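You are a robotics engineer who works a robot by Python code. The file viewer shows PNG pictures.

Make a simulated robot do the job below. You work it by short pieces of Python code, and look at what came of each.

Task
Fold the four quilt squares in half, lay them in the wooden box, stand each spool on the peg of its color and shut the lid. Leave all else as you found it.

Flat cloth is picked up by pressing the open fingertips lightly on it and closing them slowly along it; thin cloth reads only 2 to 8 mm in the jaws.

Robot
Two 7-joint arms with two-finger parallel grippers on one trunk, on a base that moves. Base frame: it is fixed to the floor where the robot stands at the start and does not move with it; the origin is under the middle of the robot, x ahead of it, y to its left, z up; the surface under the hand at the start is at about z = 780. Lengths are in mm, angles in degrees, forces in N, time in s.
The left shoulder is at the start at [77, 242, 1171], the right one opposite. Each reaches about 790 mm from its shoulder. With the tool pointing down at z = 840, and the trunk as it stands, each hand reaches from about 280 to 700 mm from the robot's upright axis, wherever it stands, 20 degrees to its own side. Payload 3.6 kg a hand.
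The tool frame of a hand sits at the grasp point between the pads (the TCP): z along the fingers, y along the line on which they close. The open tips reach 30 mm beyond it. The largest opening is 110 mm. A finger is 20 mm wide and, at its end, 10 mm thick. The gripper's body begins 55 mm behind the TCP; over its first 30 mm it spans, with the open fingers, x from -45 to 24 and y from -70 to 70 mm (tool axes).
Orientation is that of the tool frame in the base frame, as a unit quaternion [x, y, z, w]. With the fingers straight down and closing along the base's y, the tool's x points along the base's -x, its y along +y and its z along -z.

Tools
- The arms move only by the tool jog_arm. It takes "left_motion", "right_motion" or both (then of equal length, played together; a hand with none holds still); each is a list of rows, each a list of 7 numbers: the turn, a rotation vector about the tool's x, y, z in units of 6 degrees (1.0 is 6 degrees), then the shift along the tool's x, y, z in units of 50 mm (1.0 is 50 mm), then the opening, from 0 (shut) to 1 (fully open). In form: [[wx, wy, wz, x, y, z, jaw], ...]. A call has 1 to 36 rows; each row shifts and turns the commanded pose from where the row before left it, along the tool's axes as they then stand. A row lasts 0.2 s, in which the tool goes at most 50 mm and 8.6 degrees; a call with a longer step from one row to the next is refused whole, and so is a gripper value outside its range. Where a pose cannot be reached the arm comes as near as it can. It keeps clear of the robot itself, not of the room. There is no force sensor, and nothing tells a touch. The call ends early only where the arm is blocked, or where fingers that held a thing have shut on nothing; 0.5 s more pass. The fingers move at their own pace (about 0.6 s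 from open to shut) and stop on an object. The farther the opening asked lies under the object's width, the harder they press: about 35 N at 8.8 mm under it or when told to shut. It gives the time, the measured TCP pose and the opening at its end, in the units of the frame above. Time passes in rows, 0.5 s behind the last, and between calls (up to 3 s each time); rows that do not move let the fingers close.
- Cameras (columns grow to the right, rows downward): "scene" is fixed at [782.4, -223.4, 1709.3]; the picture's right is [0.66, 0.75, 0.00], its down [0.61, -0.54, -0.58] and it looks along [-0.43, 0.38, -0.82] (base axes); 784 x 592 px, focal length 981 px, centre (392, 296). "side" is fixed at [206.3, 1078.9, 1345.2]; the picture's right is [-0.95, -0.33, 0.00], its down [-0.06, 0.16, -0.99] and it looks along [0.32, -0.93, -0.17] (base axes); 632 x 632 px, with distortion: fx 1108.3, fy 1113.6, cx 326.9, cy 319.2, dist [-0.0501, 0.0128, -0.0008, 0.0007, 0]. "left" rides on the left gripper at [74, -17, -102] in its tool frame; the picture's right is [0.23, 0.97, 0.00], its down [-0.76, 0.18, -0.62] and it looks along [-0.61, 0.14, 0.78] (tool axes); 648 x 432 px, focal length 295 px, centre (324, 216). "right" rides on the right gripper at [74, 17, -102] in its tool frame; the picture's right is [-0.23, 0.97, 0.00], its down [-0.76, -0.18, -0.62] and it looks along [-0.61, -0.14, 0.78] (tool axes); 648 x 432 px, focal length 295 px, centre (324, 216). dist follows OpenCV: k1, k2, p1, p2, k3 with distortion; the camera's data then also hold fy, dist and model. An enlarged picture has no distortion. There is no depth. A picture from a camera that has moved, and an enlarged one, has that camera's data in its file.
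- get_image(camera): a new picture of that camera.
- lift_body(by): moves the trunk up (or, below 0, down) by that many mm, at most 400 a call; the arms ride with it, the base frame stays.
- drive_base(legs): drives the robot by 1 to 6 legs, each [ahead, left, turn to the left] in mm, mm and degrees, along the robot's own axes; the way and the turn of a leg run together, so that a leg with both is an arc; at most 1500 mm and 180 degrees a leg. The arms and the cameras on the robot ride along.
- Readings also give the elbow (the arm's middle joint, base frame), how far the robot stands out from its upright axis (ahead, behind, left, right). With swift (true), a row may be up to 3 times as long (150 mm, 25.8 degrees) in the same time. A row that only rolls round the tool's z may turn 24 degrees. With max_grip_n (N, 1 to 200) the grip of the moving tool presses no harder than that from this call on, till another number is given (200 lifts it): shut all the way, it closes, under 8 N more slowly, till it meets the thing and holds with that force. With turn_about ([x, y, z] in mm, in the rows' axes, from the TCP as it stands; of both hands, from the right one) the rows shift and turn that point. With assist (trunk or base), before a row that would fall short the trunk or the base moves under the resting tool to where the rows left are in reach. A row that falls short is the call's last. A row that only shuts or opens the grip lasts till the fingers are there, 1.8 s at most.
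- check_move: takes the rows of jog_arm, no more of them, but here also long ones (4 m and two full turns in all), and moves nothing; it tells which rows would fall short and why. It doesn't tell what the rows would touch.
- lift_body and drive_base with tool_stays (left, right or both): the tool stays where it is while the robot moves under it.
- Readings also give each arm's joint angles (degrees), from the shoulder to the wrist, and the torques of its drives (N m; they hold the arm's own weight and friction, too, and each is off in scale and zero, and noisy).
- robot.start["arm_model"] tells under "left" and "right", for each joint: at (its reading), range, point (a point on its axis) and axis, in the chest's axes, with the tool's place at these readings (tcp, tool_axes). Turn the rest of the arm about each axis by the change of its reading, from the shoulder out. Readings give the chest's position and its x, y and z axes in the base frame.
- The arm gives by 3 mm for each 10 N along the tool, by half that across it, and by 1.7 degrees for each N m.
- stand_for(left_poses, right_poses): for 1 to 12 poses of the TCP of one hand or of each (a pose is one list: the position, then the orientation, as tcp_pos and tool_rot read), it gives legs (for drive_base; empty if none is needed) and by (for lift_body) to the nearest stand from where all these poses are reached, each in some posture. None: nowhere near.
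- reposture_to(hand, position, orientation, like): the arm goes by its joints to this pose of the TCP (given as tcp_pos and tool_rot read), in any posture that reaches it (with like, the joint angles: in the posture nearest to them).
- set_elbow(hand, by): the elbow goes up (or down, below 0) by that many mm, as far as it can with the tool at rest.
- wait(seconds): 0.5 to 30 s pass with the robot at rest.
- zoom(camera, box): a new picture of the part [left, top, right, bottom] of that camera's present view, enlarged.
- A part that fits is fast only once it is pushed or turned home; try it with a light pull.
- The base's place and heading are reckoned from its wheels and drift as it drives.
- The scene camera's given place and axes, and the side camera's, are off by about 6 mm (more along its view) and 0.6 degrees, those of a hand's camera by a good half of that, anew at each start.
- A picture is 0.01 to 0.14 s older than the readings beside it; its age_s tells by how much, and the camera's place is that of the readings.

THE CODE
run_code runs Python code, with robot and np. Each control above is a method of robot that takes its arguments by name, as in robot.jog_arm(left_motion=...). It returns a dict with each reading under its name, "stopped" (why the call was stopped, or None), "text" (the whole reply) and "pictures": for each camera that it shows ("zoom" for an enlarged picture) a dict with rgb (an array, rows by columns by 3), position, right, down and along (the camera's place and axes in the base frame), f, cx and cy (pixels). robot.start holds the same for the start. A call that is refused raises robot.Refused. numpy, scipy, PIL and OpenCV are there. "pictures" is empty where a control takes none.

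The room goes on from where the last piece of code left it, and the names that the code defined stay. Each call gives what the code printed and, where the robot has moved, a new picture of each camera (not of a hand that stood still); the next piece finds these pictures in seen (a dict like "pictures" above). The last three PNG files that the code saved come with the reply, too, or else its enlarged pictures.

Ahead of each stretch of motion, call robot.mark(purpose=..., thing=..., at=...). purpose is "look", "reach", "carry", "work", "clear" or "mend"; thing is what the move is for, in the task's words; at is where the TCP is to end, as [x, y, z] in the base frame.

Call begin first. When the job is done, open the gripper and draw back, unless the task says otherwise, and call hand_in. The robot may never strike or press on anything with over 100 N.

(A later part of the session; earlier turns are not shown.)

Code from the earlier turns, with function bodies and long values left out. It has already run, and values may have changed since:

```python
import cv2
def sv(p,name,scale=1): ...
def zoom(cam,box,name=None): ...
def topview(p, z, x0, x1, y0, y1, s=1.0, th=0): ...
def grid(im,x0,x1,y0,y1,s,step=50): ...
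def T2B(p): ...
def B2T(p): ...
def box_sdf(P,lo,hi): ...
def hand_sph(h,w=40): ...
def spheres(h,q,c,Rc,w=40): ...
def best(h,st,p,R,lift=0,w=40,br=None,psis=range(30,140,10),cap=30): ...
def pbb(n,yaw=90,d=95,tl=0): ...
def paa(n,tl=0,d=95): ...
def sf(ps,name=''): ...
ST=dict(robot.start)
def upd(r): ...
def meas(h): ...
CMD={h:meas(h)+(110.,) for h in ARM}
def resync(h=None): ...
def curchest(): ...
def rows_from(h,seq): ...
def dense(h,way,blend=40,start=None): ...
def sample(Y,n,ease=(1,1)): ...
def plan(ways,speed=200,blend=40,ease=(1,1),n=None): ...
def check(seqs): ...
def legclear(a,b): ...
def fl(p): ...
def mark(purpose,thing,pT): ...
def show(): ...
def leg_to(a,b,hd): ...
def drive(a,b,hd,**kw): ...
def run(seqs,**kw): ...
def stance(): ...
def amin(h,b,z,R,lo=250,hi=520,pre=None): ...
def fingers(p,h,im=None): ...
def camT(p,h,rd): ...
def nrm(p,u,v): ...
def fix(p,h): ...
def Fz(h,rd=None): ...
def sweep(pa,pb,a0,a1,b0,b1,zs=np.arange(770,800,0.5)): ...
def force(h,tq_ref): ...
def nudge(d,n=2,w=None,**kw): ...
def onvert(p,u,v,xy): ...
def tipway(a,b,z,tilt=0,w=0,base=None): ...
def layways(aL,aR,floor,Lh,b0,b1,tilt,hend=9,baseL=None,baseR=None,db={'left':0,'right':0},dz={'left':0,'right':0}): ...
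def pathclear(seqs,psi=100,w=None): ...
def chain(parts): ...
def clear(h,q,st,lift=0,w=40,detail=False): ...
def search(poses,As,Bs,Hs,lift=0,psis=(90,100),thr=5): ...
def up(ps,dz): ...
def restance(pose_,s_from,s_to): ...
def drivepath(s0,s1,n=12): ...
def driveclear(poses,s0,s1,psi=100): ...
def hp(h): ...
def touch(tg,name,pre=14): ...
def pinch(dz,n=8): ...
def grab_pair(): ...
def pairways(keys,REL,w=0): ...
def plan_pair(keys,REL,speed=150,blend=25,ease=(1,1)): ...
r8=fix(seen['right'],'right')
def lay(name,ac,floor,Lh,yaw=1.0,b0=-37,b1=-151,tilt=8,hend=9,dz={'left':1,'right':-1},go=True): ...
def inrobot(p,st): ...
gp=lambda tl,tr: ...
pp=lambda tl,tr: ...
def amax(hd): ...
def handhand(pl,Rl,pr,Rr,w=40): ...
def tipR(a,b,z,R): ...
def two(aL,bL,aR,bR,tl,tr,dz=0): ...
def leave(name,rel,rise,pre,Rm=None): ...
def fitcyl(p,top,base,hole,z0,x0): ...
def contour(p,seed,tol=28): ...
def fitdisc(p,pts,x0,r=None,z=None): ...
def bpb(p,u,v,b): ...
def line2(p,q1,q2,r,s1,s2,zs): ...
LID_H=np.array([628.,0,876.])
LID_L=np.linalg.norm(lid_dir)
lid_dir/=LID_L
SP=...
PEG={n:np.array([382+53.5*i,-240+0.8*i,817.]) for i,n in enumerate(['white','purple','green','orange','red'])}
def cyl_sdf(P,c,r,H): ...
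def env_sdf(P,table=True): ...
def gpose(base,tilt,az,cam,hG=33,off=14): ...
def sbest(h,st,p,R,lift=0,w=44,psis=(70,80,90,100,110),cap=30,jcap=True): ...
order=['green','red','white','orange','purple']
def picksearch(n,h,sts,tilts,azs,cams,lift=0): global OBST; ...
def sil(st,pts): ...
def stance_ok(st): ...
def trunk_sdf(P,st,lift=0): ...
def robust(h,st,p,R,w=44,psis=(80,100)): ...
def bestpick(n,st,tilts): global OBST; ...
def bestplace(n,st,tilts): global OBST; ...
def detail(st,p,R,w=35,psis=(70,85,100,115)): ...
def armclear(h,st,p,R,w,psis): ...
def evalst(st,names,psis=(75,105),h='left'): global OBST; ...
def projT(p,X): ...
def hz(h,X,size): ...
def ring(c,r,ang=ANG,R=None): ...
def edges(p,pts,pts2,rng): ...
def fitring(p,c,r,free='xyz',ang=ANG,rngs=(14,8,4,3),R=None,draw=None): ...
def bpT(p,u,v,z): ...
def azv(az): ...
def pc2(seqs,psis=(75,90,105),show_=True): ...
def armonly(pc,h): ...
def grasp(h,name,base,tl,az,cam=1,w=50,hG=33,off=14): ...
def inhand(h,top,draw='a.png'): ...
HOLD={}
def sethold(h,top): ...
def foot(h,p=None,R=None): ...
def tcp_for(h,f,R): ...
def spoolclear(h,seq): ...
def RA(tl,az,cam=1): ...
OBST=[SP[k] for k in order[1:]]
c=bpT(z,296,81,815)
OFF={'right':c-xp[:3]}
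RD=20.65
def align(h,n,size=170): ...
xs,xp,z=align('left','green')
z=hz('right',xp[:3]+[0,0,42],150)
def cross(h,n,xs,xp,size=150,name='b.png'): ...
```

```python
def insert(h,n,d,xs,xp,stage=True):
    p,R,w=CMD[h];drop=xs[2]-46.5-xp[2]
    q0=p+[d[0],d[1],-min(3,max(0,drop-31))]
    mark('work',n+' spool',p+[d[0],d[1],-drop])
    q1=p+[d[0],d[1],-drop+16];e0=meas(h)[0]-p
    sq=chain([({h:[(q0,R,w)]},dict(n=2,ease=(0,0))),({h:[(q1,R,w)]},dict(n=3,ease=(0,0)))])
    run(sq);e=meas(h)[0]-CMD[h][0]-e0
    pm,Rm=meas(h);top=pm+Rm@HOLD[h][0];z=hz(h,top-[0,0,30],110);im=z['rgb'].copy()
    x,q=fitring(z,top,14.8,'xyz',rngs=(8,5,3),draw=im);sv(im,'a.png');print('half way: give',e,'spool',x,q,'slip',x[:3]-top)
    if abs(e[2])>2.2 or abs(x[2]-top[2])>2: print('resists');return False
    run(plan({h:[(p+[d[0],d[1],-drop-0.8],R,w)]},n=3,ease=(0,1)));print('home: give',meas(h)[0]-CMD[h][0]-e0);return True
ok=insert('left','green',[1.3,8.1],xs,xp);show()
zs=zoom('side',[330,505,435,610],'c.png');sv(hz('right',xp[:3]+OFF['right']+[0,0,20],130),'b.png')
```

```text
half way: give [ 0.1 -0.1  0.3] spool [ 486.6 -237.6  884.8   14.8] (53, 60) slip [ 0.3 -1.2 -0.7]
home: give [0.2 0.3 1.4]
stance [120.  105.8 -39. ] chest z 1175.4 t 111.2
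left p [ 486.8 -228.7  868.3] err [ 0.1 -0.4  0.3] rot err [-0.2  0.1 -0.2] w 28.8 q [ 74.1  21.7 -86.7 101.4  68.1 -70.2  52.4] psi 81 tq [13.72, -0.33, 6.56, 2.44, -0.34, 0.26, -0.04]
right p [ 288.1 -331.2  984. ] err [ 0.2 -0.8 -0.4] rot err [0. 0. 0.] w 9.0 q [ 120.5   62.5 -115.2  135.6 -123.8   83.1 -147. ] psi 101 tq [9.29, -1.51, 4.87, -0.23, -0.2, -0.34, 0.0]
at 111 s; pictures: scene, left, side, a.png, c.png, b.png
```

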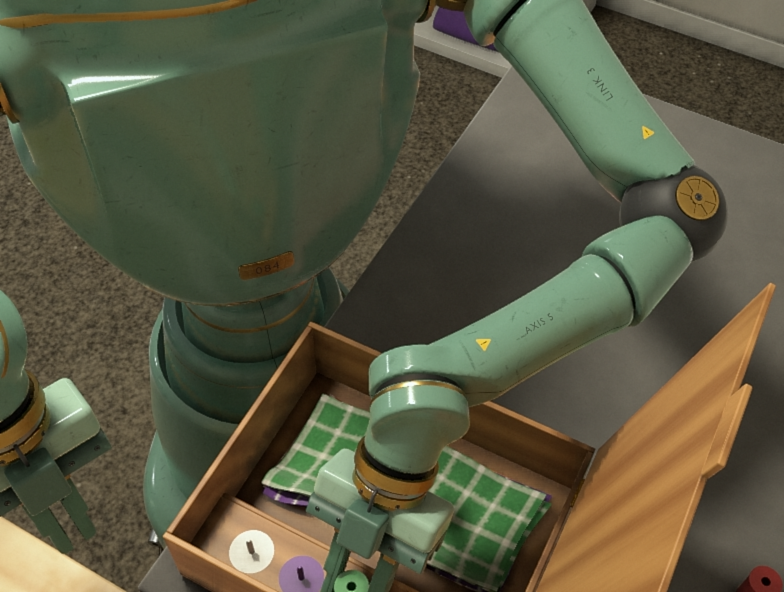

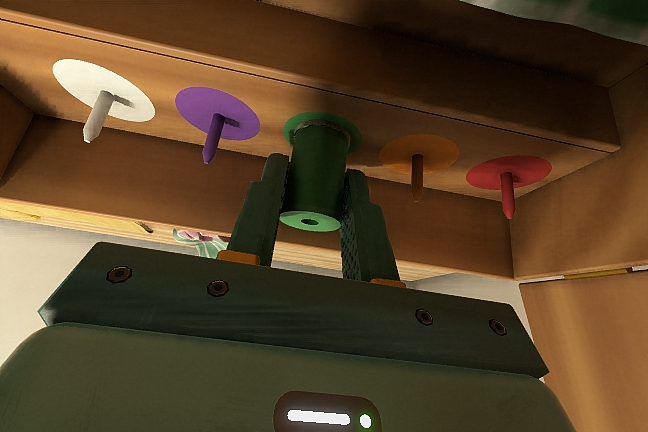

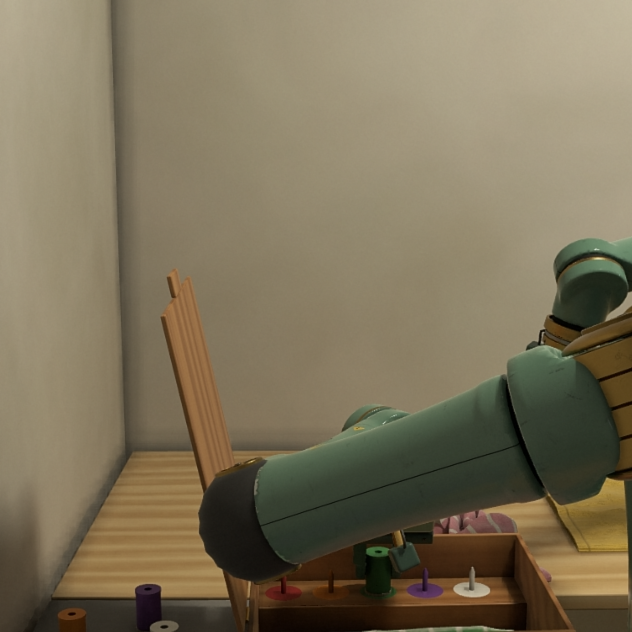

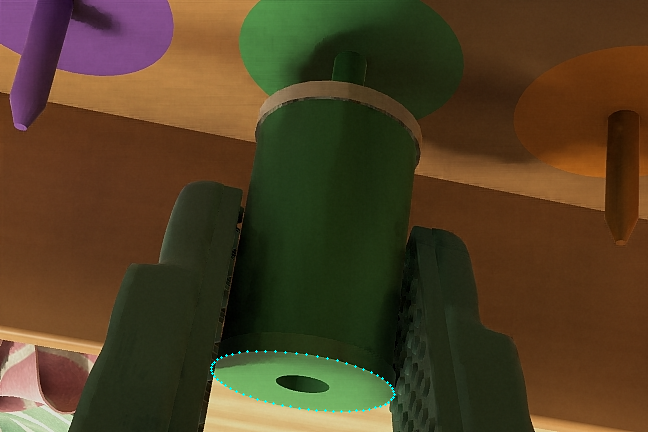

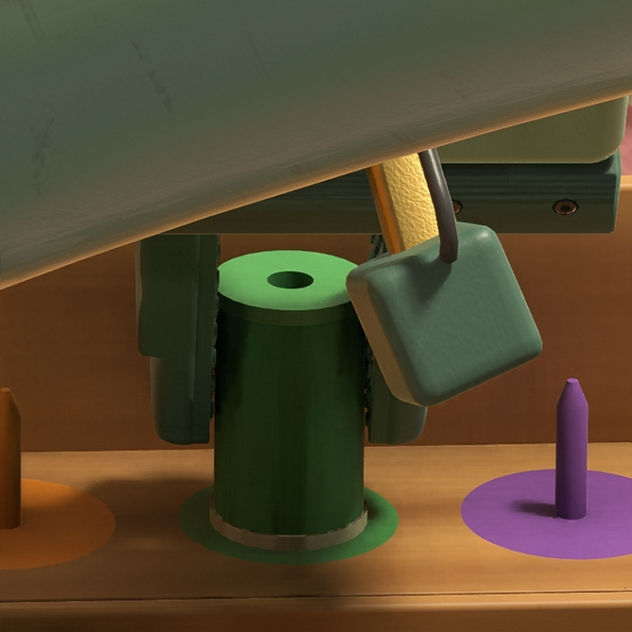

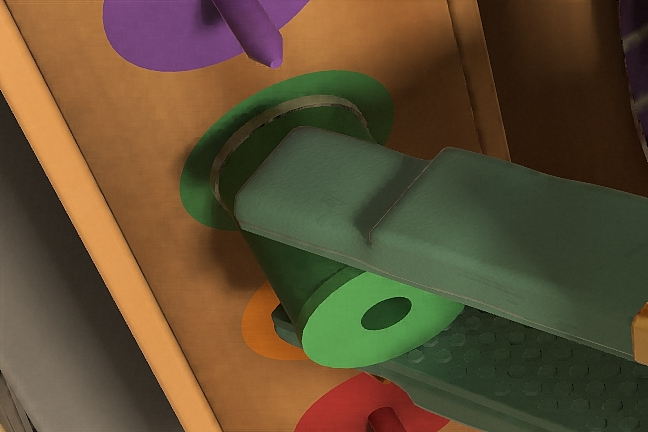

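```python
l20=fix(seen['left'],'left')
print('shelf far right corner',bpT(l20,511,195,822.3),'far left',bpT(l20,620,149,822.3),'near right',bpT(l20,35,115,823))
X=bpT(l20,511,195,822.3);print('rim',B2T(onvert(l20,514,278,T2B(X))))
def env_sdf(P,table=True):
    n=np.array([lid_dir[2],0,-lid_dir[0]]);Q=P-LID_H;Ql=np.stack([Q@lid_dir,P[:,1],Q@n],1)
    Pb=P.copy();Pb[:,1]-= (P[:,0]-487)*0.025;Pb[:,0]+=(P[:,1]+145)*0.025
    d={'lid':np.minimum(box_sdf(Ql,[0,-277,-1],[LID_L,-15,9]),box_sdf(Ql,[0,-180,0],[LID_L+26,-112,9])),
       'box':np.min([box_sdf(Pb,[316,-26,780],[624,-19,876]),box_sdf(Pb,[316,-276,780],[624,-269,876]),box_sdf(Pb,[316,-276,780],[323,-19,876]),box_sdf(Pb,[617,-276,780],[624,-19,876]),box_sdf(Pb,[316,-276,780],[624,-200,822]),box_sdf(Pb,[316,-276,780],[624,-20,803])],0),
       'wall':875-P[:,0],'wood':np.minimum(box_sdf(P,[-300,-1200,700],[885,-320,782]),box_sdf(P,[250,-800,700],[560,-330,850])),
       'table':box_sdf(P,[295,-315,700],[885,557,780])}
    d['spools']=np.min([cyl_sdf(P,c,15,47) for c in OBST],0) if OBST else np.full(len(P),999.)
    return d
def fingerpts(w):
    out=[]
    for sg in(-1,1):
        for x in(-10,10):
            for z,t in ((30,8),(26,10.5),(3,10.5),(2,14),(-15,15),(-35,16),(-55,17)): out+=[[x,sg*(w/2+t+0.5),z],[x,sg*w/2,z]]
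    for x in (-24,24):
        for y in (-57,57): out+=[[x,y,-55],[x,y,-105]]
    for y in(-19,19): out+=[[-45,y,-62],[-45,y,-102]]
    return np.array(out,float)
def fclear(p,R,w):
    P=p+fingerpts(w)@R.T;return {k:round(float(v.min()),1) for k,v in env_sdf(P).items() if v.min()<25}
OBST=[PEG['green']]
for tl in (18,22,26):
    for hG,off in ((33,14),(36,18)):
        print(tl,hG,off,{az:fclear(*gpose(PEG['red'],tl,az,1,hG,off),35) for az in (140,150,160,170,180)})
```

```text
shelf far right corner [ 614.3 -254.9  822.3] far left [ 617.2 -195.   822.3] near right [ 324.7 -277.3  823. ]
rim [ 613.  -256.1  875.4]
18 33 14 {140: {'lid': 7.4, 'box': -2.5}, 150: {'lid': 14.6, 'box': 0.1}, 160: {'lid': 18.8, 'box': 0.1}, 170: {'lid': 23.7, 'box': -0.5}, 180: {'box': -0.1}}
18 36 18 {140: {'lid': 9.8, 'box': -1.6}, 150: {'lid': 14.1, 'box': 1.2}, 160: {'lid': 18.8, 'box': 0.8}, 170: {'lid': 24.0, 'box': 0.6}, 180: {'box': 0.4}}
22 33 14 {140: {'lid': 11.3, 'box': -2.9}, 150: {'lid': 15.2, 'box': -0.3}, 160: {'lid': 19.6, 'box': 0.5}, 170: {'lid': 24.6, 'box': -0.3}, 180: {'box': -0.1}}
22 36 18 {140: {'lid': 11.0, 'box': -1.8}, 150: {'lid': 15.2, 'box': 0.9}, 160: {'lid': 20.1, 'box': 1.0}, 170: {'box': 0.8}, 180: {'box': 0.4}}
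26 33 14 {140: {'lid': 12.1, 'box': -3.3}, 150: {'lid': 15.9, 'box': -0.9}, 160: {'lid': 20.5, 'box': 0.3}, 170: {'box': -0.1}, 180: {'box': -0.0}}
26 36 18 {140: {'lid': 12.0, 'box': -2.0}, 150: {'lid': 16.4, 'box': 0.6}, 160: {'lid': 21.3, 'box': 0.9}, 170: {'box': 1.1}, 180: {'box': 0.4}}
at 111 s; pictures: none, as the robot has not moved
```

```python
z=hz('left',PEG['red']+[0,0,10],150);im=z['rgb'].copy()
x,q=fitring(z,PEG['red'],RD,'xyz',rngs=(12,8,5,3),draw=im);print(x,q);sv(im,'a.png')
ar=(520,650,-300,-180,5)
a_,b_=x[0],x[1]
sv(np.hstack([grid(topview(z,x[2],*ar,th=20),*ar,step=10),grid(topview(r8,819,*ar,th=20),*ar,step=10)]),'b.png')
```

```text
[ 593.1 -234.6  821.7   20.6] (57, 60)
at 111 s; pictures: a.png, b.png
```

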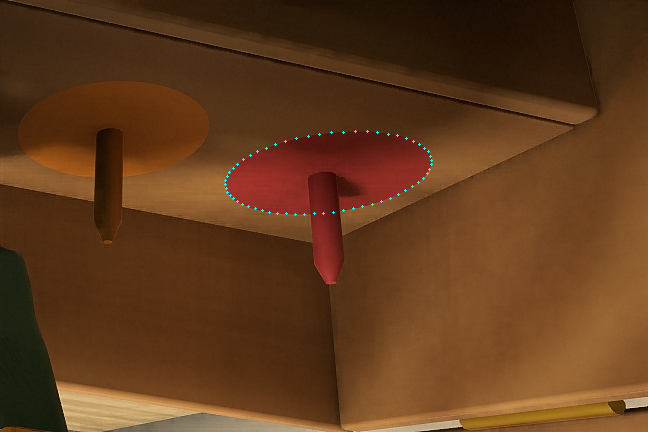

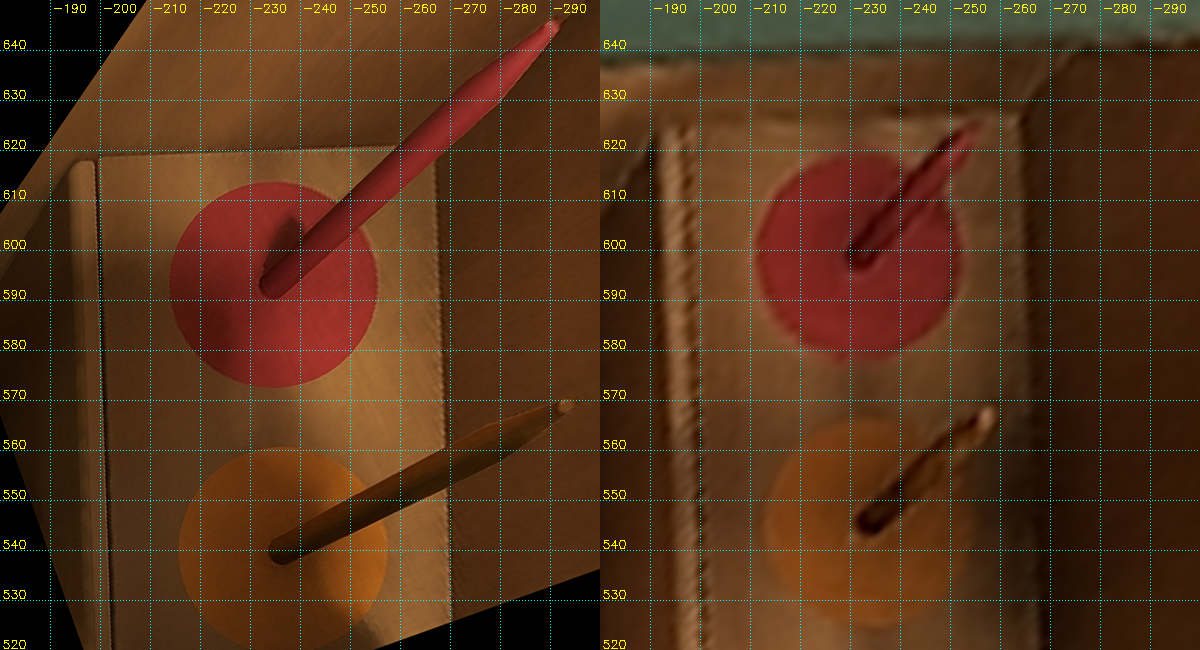

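```python
def release_seq(h,w=40):
    p,R,_=CMD[h];return [(p+[0,0,0.6],R,w)]
OBST=[SP[k] for k in order[1:]]+[PEG['green']]
TL,AZ=22,135;HG,OF=37,19
pG,RG=gpose(SP['red'],TL,AZ,1,HG,OF);hov=pG-RG[:,2]*42+azv(AZ)*14
p,R,_=CMD['left']
CMD_=dict(CMD);rs=release_seq('left');CMD['left']=rs[-1]
ways=[(p-R[:,2]*55,R,40),(np.array([500,-120,935.]),RA(30,95),44),(np.array([575,55,935.]),RA(25,115),50),(np.array([700,65,905.]),RA(TL,130),52),(hov,RG,52)]
s=plan({'left':ways},speed=200,blend=25,ease=(2,1));CMD.update(CMD_)
sq={'left':rs+s['left']}
t=check({'left':sq['left']+[(pG,RG,52)]});pc=pc2({'left':sq['left']+[(pG,RG,52)]});print(len(sq['left']),t)
if t.startswith('every') and armonly(pc,'left')>15:
    mark('clear','green spool',p-R[:,2]*55);run({'left':rs})
    mark('reach','red spool',pG);run(s);show()
    z=hz('left',SP['red']+[0,0,30],110);im=z['rgb'].copy()
    xr=fitring(z,SP['red']+[0,0,46.5],14.8,'xyz',rngs=(20,14,8,4,3),draw=im);print(xr);sv(im,'a.png')
```

```text
{'left': {'lid': (27, 16, 75), 'box': (18, 0, 75), 'wall': (39, 17, 90), 'spools': (3, 0, 75)}}
17 every row is in reach
stance [120.1 105.6 -39. ] chest z 1175.7 t 115.6
left p [779.3  -8.7 873.6] err [ 0.4 -0.7 -1. ] rot err [ 0.1  0.1 -0.3] w 51.2 q [ 79.   54.7 -83.6  91.1  85.9 -72.6  54.8] psi 88 tq [13.83, 3.33, 7.73, 1.47, -0.32, 0.17, 0.04]
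right p [ 288.2 -331.2  984. ] err [ 0.3 -0.9 -0.4] rot err [0. 0. 0.] w 9.0 q [ 120.5   62.5 -115.2  135.6 -123.9   83.1 -146.9] psi 101 tq [9.13, -1.18, 4.84, -0.27, -0.16, -0.34, -0.03]
(array([806.9, -34.5, 827.2,  14.8]), (59, 60))
at 116 s; pictures: scene, left, side, a.png
```

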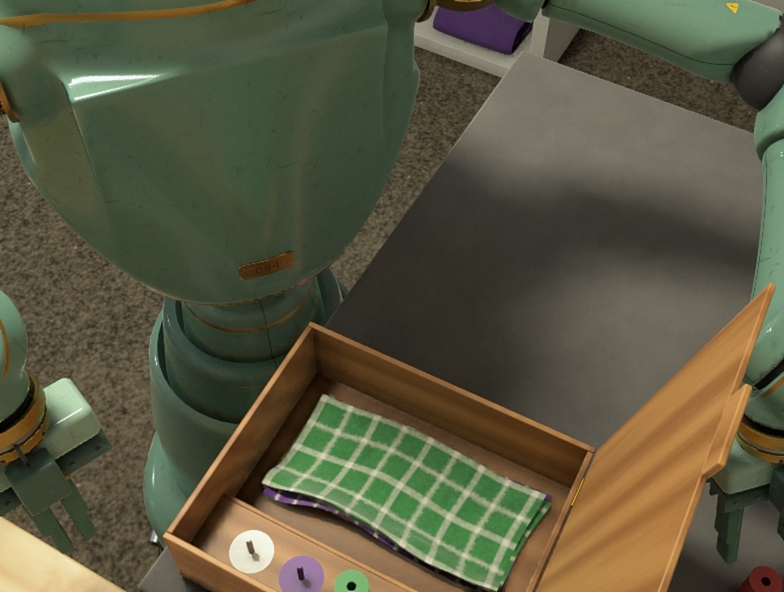

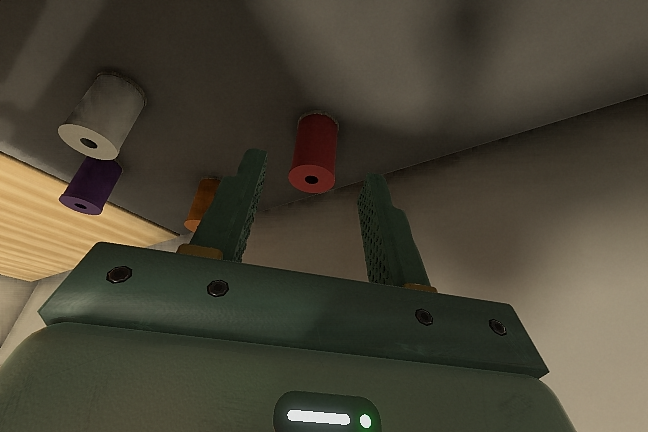

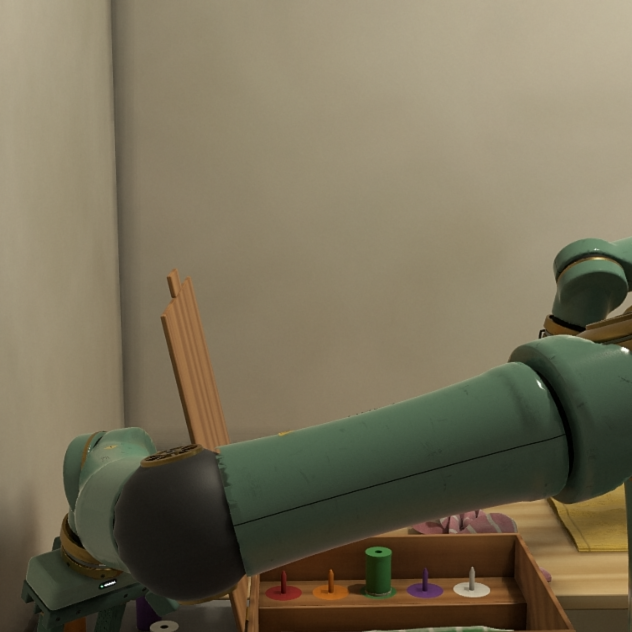

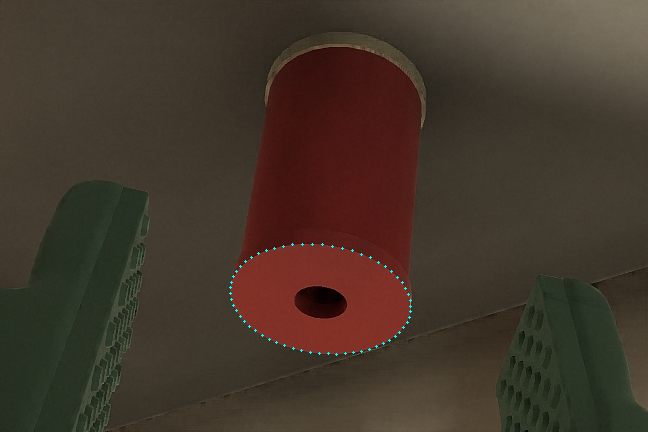

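```python
SP['red']=np.r_[xr[0][:2],780.8]
grasp('left','red',SP['red'],TL,AZ,hG=HG,off=OF)
z,x,q=inhand('left',SP['red']+[0,0,46.5]);print(x,q)
assert 26<ST['left_opening']<32 and q[0]>40
sethold('left',x);OBST=[SP[k] for k in order[2:]]+[PEG['green']]
p0,RG,_=CMD['left'];RPl=RA(TL,165)
ways=[(p0+[-2,2,14],RG,0),(np.array([760,25,890.]),RG,0),(np.array([680,70,930.]),RA(TL,140),0),(np.array([560,45,950.]),RA(TL,150),0),(np.array([535,-130,950.]),RA(TL,160),0),(tcp_for('left',PEG['red']+[-22,14,62],RPl),RPl,0),(tcp_for('left',PEG['red']+[-1,1,37],RPl),RPl,0)]
sq=plan({'left':ways},speed=190,blend=25,ease=(2,2))
t=check({'left':sq['left']+[(sq['left'][-1][0]-[0,0,38],RPl,0)]});pc=pc2({'left':[(p,R,30) for p,R,w in sq['left']]});print(len(sq['left']),t,spoolclear('left',sq['left']),[fclear(p,R,30) for p,R,w in sq['left'][-3:]])
if t.startswith('every') and armonly(pc,'left')>12:
    mark('carry','red spool',sq['left'][-1][0]);run(sq);show()
    xs,xp,z=align('left','red')
    sv(hz('right',xp[:3]+OFF['right']+[0,0,42],200),'b.png');zs=zoom('side',[235,505,340,610],'c.png')
```

```text
stance [120.  105.7 -39. ] chest z 1175.7 t 118.3
left p [801.5 -30.  835.1] err [-0.4 -0.6 -0.3] rot err [ 0.1 -0.   0.2] w 29.0 q [ 75.9  47.5 -83.2  78.5  83.9 -67.3  48.5] psi 87 tq [14.81, 3.31, 6.71, 1.54, -0.19, 0.17, 0.06]
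right p [ 288.1 -331.1  984. ] err [ 0.3 -0.7 -0.4] rot err [0. 0. 0.] w 9.0 q [ 120.5   62.5 -115.2  135.6 -123.9   83.  -146.9] psi 101 tq [9.3, -1.64, 4.87, -0.14, -0.22, -0.3, -0.01]
[807.4 -35.7 826.3  14.8] (56, 60)
{'left': {'lid': (24, 18, 75), 'box': (16, 18, 75), 'wall': (39, 0, 75)}}
19 every row is in reach {'lid': 21, 'box': 12, 'wall': 53, 'spools': 61} [{}, {'box': 19.5}, {'lid': 19.8, 'box': 14.1}]
stance [120.  105.5 -39. ] chest z 1175.8 t 122.5
left p [ 583.8 -231.3  913.9] err [-0.2 -0.1 -0.7] rot err [ 0.  -0.  -0.3] w 29.0 q [  87.7    9.2  -89.2   79.4   91.5 -107.6  129.4] psi 88 tq [16.89, 0.0, 6.86, 1.39, -0.63, -0.11, 0.04]
right p [ 288.1 -331.3  984. ] err [ 0.2 -0.9 -0.4] rot err [0. 0. 0.] w 9.0 q [ 120.5   62.5 -115.2  135.6 -123.9   83.  -146.9] psi 101 tq [9.24, -1.23, 4.87, -0.18, -0.21, -0.29, -0.01]
spool top [ 591.5 -233.5  905.2   14.8] (56, 60) expected [ 591.7 -233.3  905.1] | peg [ 595.7 -234.   821.7   20.6] (50, 60) | peg - spool [ 4.2 -0.5]
at 122 s; pictures: scene, left, side, a.png, b.png, c.png
```

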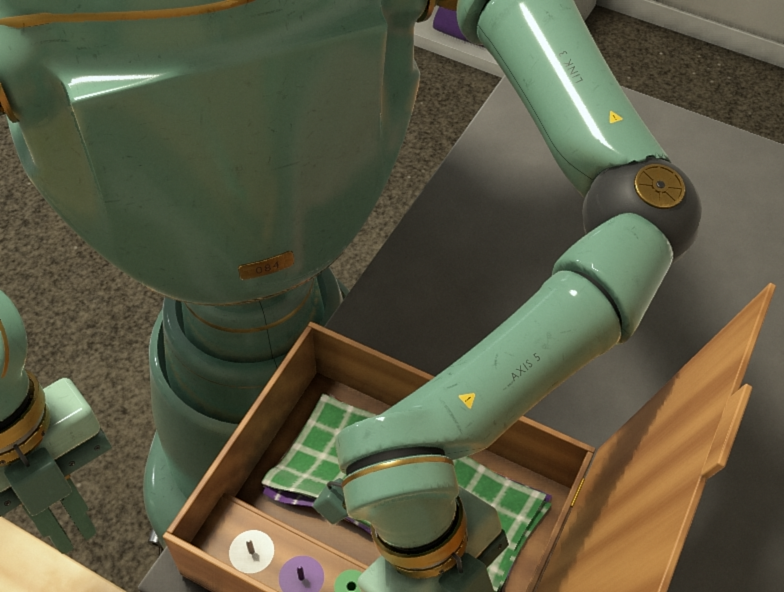

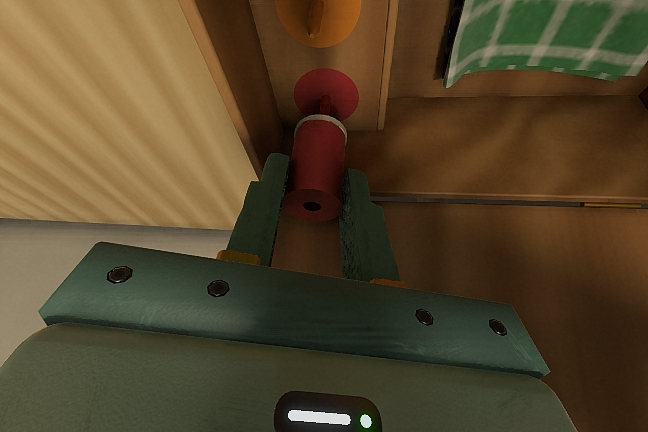

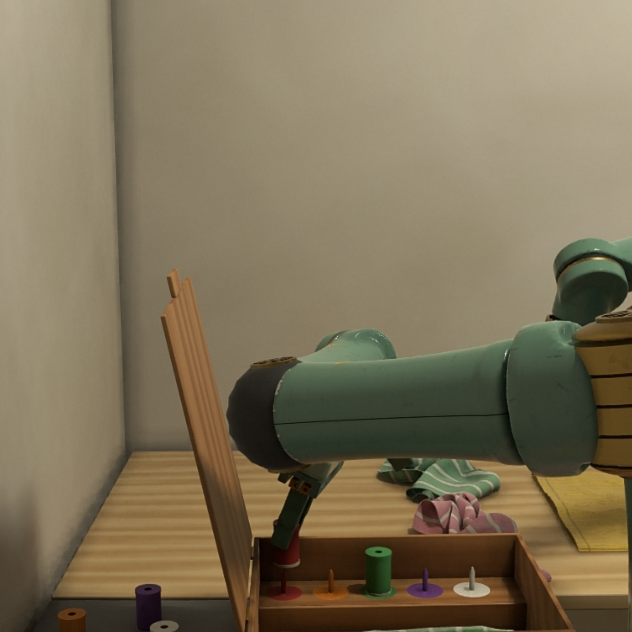

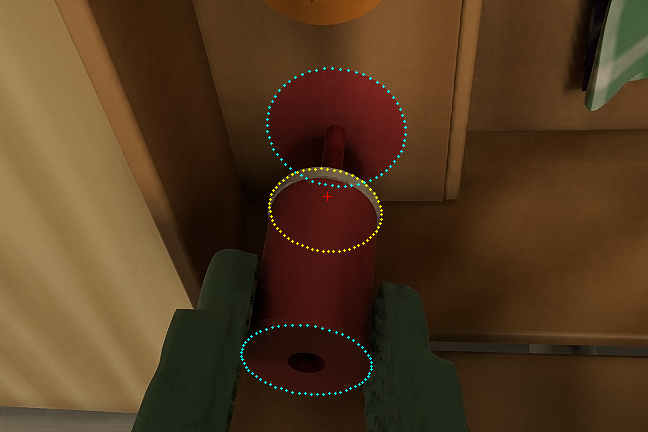

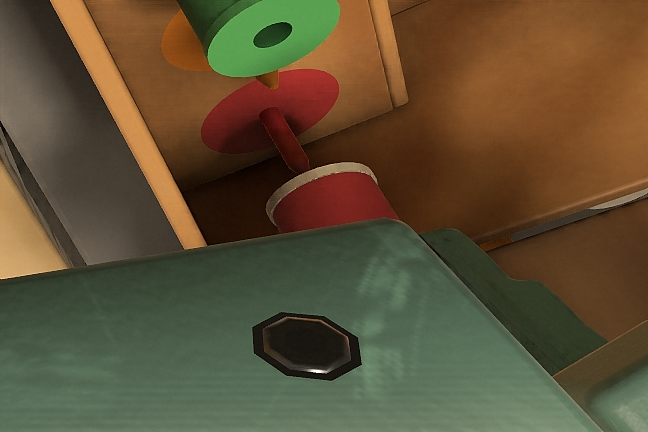

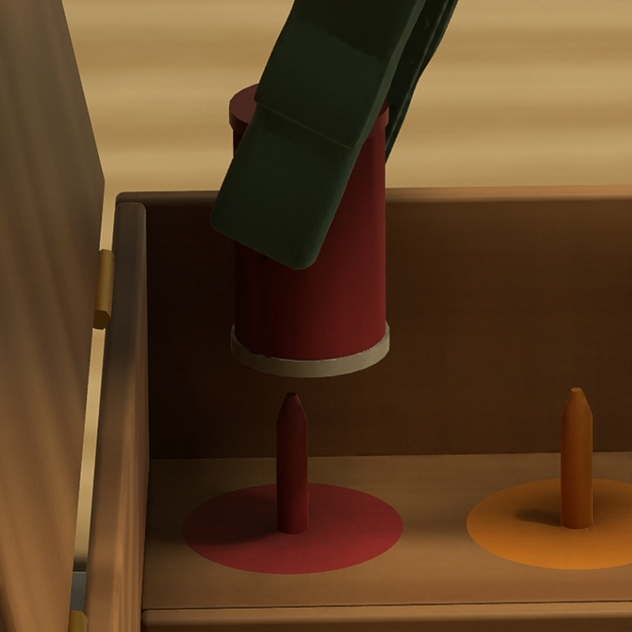

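```python
ok=insert('left','red',[3.7,-0.4],xs,xp);show()
zs=zoom('side',[235,505,340,610],'c.png');sv(hz('right',xp[:3]+OFF['right']+[0,0,30],200),'b.png')
```

```text
half way: give [ 0.1 -0.5  0.1] spool [ 595.6 -234.1  884.3   14.8] (50, 60) slip [0.1 0.1 0.1]
home: give [ 0.2 -0.2  1.6]
stance [119.8 105.6 -39. ] chest z 1175.8 t 124.7
left p [ 587.7 -231.9  877.7] err [ 0.  -0.3  1. ] rot err [-0.1 -0.   0.1] w 29.0 q [  83.9    8.4  -90.2   76.2   86.  -103.2  127. ] psi 87 tq [15.11, -0.41, 6.21, 1.75, -0.26, 0.04, 0.0]
right p [ 288.  -331.3  984.1] err [ 0.1 -0.9 -0.3] rot err [0. 0. 0.] w 9.0 q [ 120.5   62.5 -115.2  135.6 -123.9   83.  -146.9] psi 101 tq [9.05, -1.6, 4.8, -0.25, -0.23, -0.33, 0.0]
at 125 s; pictures: scene, left, side, a.png, c.png, b.png
```

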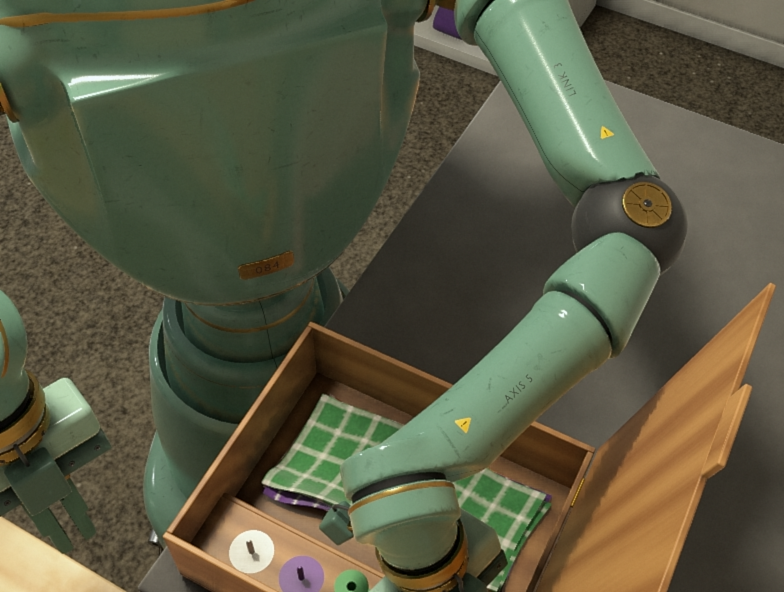

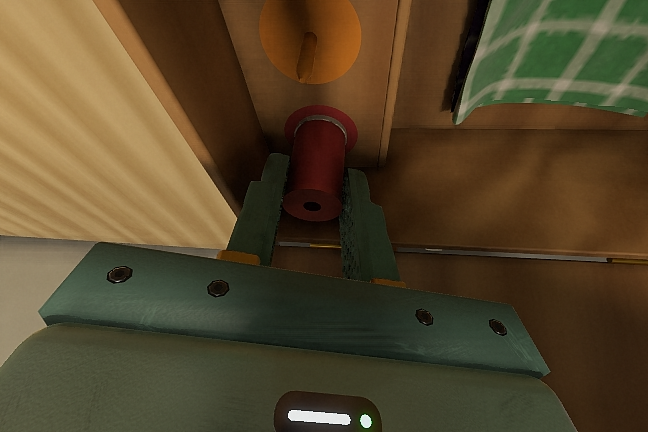

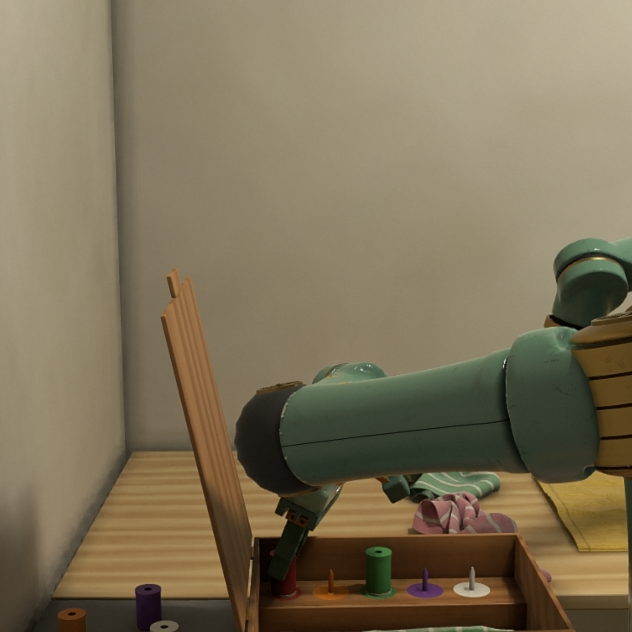

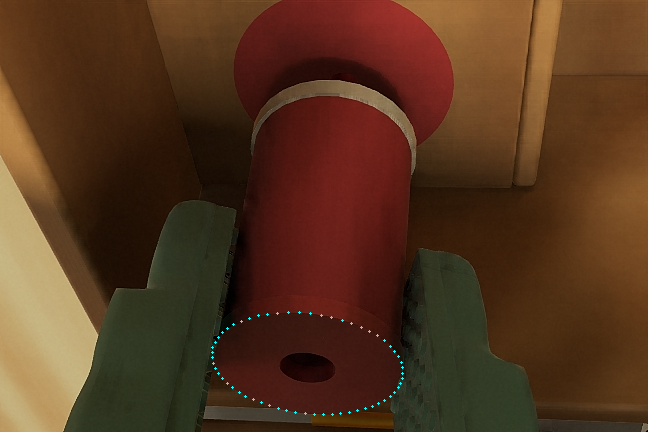

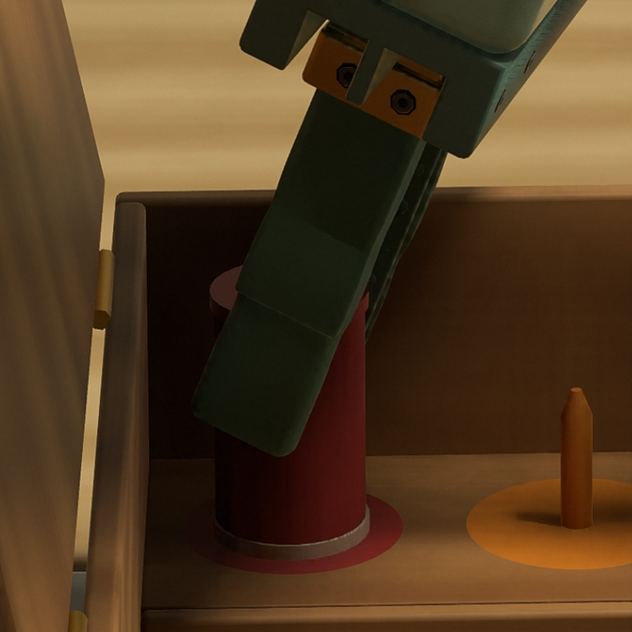

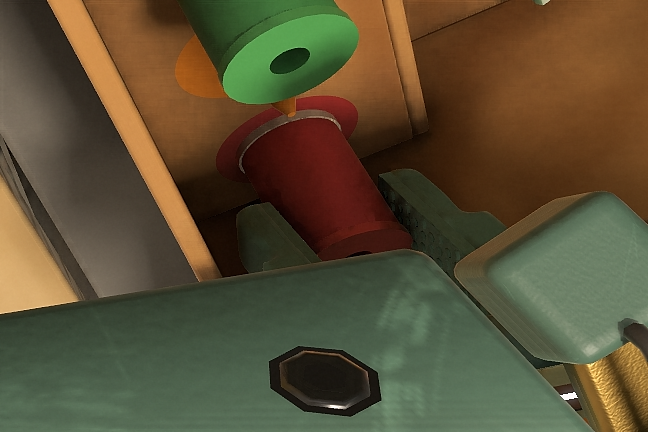

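```python
OBST=[SP[k] for k in order[2:]]+[PEG['green'],PEG['red']]
TL,AZ=35,66
pG,RG=gpose(SP['white'],TL,AZ,1);hov=pG-RG[:,2]*44+azv(AZ)*16
p,R,_=CMD['left']
CMD_=dict(CMD);rs=[(p+[0,1.0,1.0],R,35)];CMD['left']=rs[-1]
ways=[(p+[0,1,1]-R[:,2]*45,R,35),(np.array([540,-140,945.]),RA(24,150),42),(np.array([565,55,940.]),RA(28,115),50),(np.array([700,75,915.]),RA(32,85),52),(hov+azv(AZ+12)*70+[0,0,22],RA(TL,AZ+4),52),(hov,RG,52)]
s=plan({'left':ways},speed=200,blend=25,ease=(2,1));CMD.update(CMD_)
sq={'left':rs+s['left']}
t=check({'left':sq['left']+[(pG,RG,52)]});pc=pc2({'left':sq['left']+[(pG,RG,52)]});print(len(sq['left']),t)
if t.startswith('every') and armonly(pc,'left')>15:
    mark('clear','red spool',p-R[:,2]*45);run({'left':rs})
    mark('reach','white spool',pG);run(s);show()
    z=hz('left',SP['white']+[0,0,30],110);im=z['rgb'].copy()
    xr=fitring(z,SP['white']+[0,0,46.5],14.8,'xyz',rngs=(20,14,8,4,3),draw=im);print(xr);sv(im,'a.png')
```

```text
{'left': {'lid': (22, 1, 75), 'box': (6, 0, 75), 'wall': (42, 17, 75), 'spools': (-1, 0, 75)}}
20 every row is in reach
stance [120.  105.7 -39. ] chest z 1175.9 t 129.7
left p [734.8 -87.2 860.1] err [-0.2 -0.2 -1.4] rot err [-0.1  0.1  0.2] w 52.0 q [ 75.1  43.6 -78.6  69.1 125.7 -68.8 -42.4] psi 83 tq [16.65, 2.71, 7.51, 1.57, 0.27, 0.42, 0.01]
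right p [ 288.1 -331.1  984. ] err [ 0.3 -0.7 -0.4] rot err [0. 0. 0.] w 9.0 q [ 120.4   62.5 -115.2  135.5 -123.9   83.  -146.9] psi 101 tq [9.04, -1.18, 4.89, -0.16, -0.18, -0.35, -0.02]
(array([ 716.9, -133.5,  827.4,   14.8]), (59, 60))
at 130 s; pictures: scene, left, side, a.png
```

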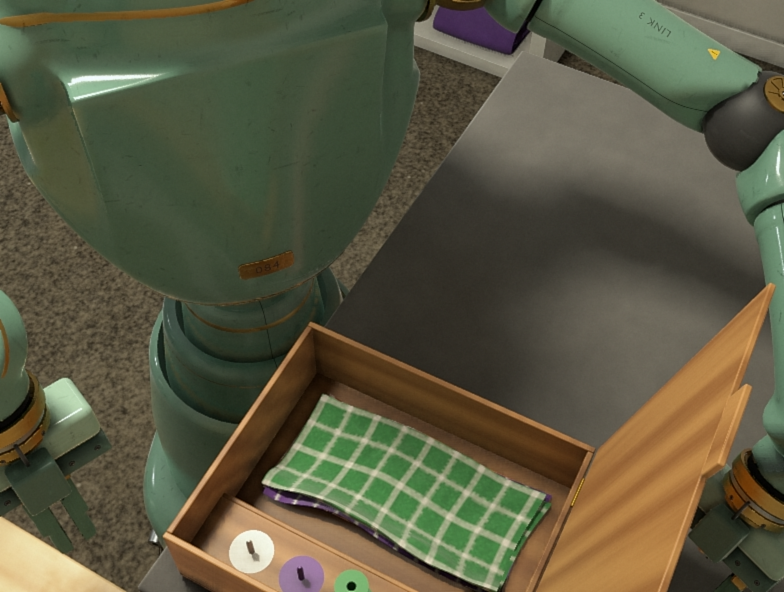

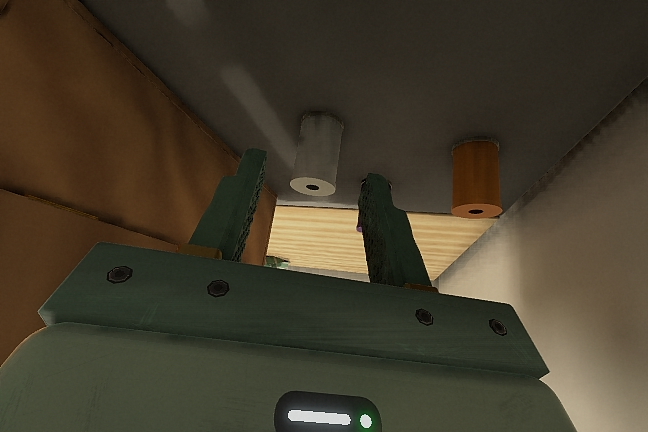

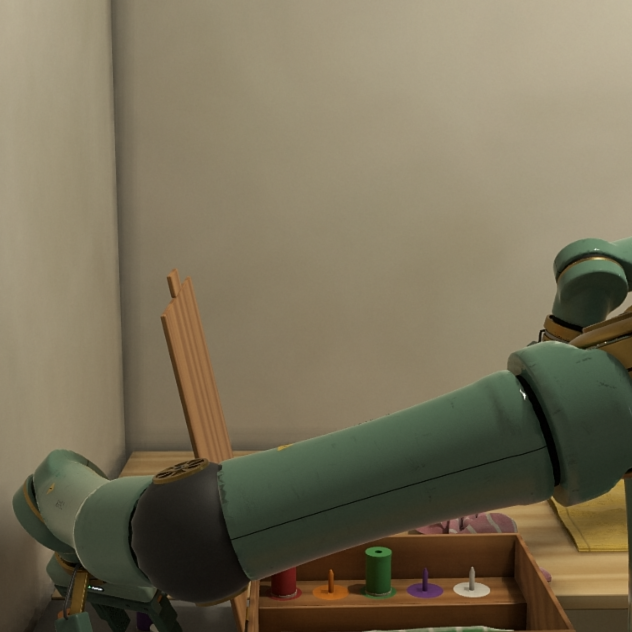

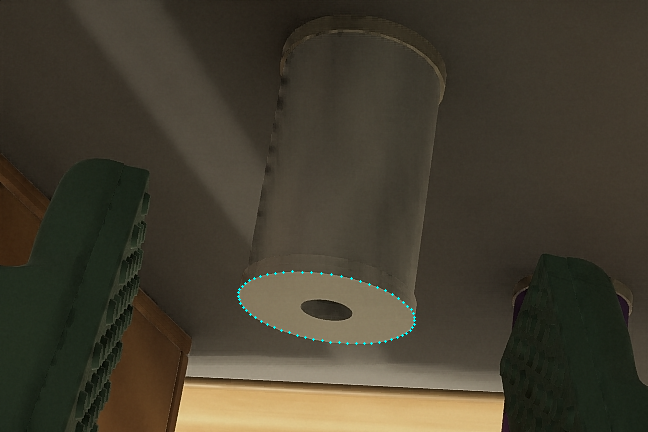

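```python
SP['white']=np.r_[xr[0][:2],780.8]
z=hz('left',SP['orange']+[0,0,30],90);xo=fitring(z,SP['orange']+[0,0,46.5],14.8,'xyz',rngs=(20,14,8,4,3));print('orange',xo)
grasp('left','white',SP['white'],TL,AZ)
z,x,q=inhand('left',SP['white']+[0,0,46.5]);print(x,q)
assert 26<ST['left_opening']<32 and q[0]>40
sethold('left',x);OBST=[SP[k] for k in order[3:]]+[PEG['green'],PEG['red']]
p0,RG,_=CMD['left'];RPl=RA(TL,88)
ways=[(p0+[2,4,14],RG,0),(np.array([742,-60,868.]),RG,0),(np.array([735,20,895.]),RA(TL,70),0),(np.array([690,72,930.]),RA(TL,75),0),(np.array([570,50,948.]),RA(TL,85),0),(np.array([420,-110,948.]),RPl,0),(tcp_for('left',PEG['white']+[3,25,58],RPl),RPl,0),(tcp_for('left',PEG['white']+[0,0,36],RPl),RPl,0)]
sq=plan({'left':ways},speed=190,blend=25,ease=(2,2))
t=check({'left':sq['left']+[(sq['left'][-1][0]-[0,0,38],RPl,0)]});pc=pc2({'left':[(p,R,30) for p,R,w in sq['left']]});print(len(sq['left']),t,spoolclear('left',sq['left']),fclear(sq['left'][-1][0]-[0,0,37],RPl,40),handhand(*sq['left'][-1][:2],*CMD['right'][:2]))
if t.startswith('every') and armonly(pc,'left')>12:
    mark('carry','white spool',sq['left'][-1][0]);run(sq);show()
    xs,xp,z=align('left','white')
    cross('right','white',xs,xp);zs=zoom('side',[420,505,525,610],'c.png')
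```

```text
orange (array([ 819.7, -164.2,  827.1,   14.8]), (56, 60))
stance [119.9 105.6 -39. ] chest z 1176.0 t 132.4
left p [ 719.7 -126.6  824.4] err [-0.5 -0.4 -0.9] rot err [-0.1  0.1  0.2] w 28.8 q [ 72.5  35.5 -78.4  61.8 122.3 -65.3 -44.1] psi 82 tq [15.89, 2.47, 6.0, 1.86, 0.29, 0.17, 0.01]
right p [ 288.1 -331.1  984. ] err [ 0.3 -0.7 -0.4] rot err [0. 0. 0.] w 9.0 q [ 120.4   62.5 -115.2  135.5 -123.9   83.  -146.9] psi 101 tq [9.38, -1.72, 4.83, -0.16, -0.23, -0.29, -0.01]
[ 716.  -134.2  827.    14.8] (53, 60)
{'left': {'lid': (33, 0, 75), 'box': (19, 21, 75), 'wall': (43, 3, 75)}}
22 every row is in reach {'lid': 53, 'box': 17, 'wall': 123, 'spools': 72} {'box': 12.8} 91.30768183451016
stance [119.9 105.4 -39. ] chest z 1175.7 t 137.2
left p [ 380.3 -232.9  902.9] err [-1.  -1.1 -0.5] rot err [-0.   0.3 -0.1] w 28.8 q [ 73.9  11.8 -87.5 110.7  65.3 -84.   71.3] psi 78 tq [13.22, -1.34, 7.33, 3.27, -0.64, 0.26, -0.05]
right p [ 288.1 -331.3  984. ] err [ 0.2 -0.9 -0.4] rot err [0. 0. 0.] w 9.0 q [ 120.5   62.5 -115.2  135.6 -123.9   83.1 -146.9] psi 101 tq [9.32, -1.08, 4.94, -0.15, -0.2, -0.31, 0.0]
spool top [ 379.7 -241.   905.2   14.8] (55, 60) expected [ 379.7 -241.3  905.5] | peg [ 378.6 -240.3  823.3   20.6] (57, 60) | peg - spool [-1.1  0.7]
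right peg [ 379.5 -238.3  820.4   20.6] (55, 60) spool [ 380.7 -239.8  902.3   14.8] (47, 60) diff [-1.2  1.5] across view 1.76 axis [-0.22, 0.98]
at 137 s; pictures: scene, left, side, a.png, b.png, c.png
```

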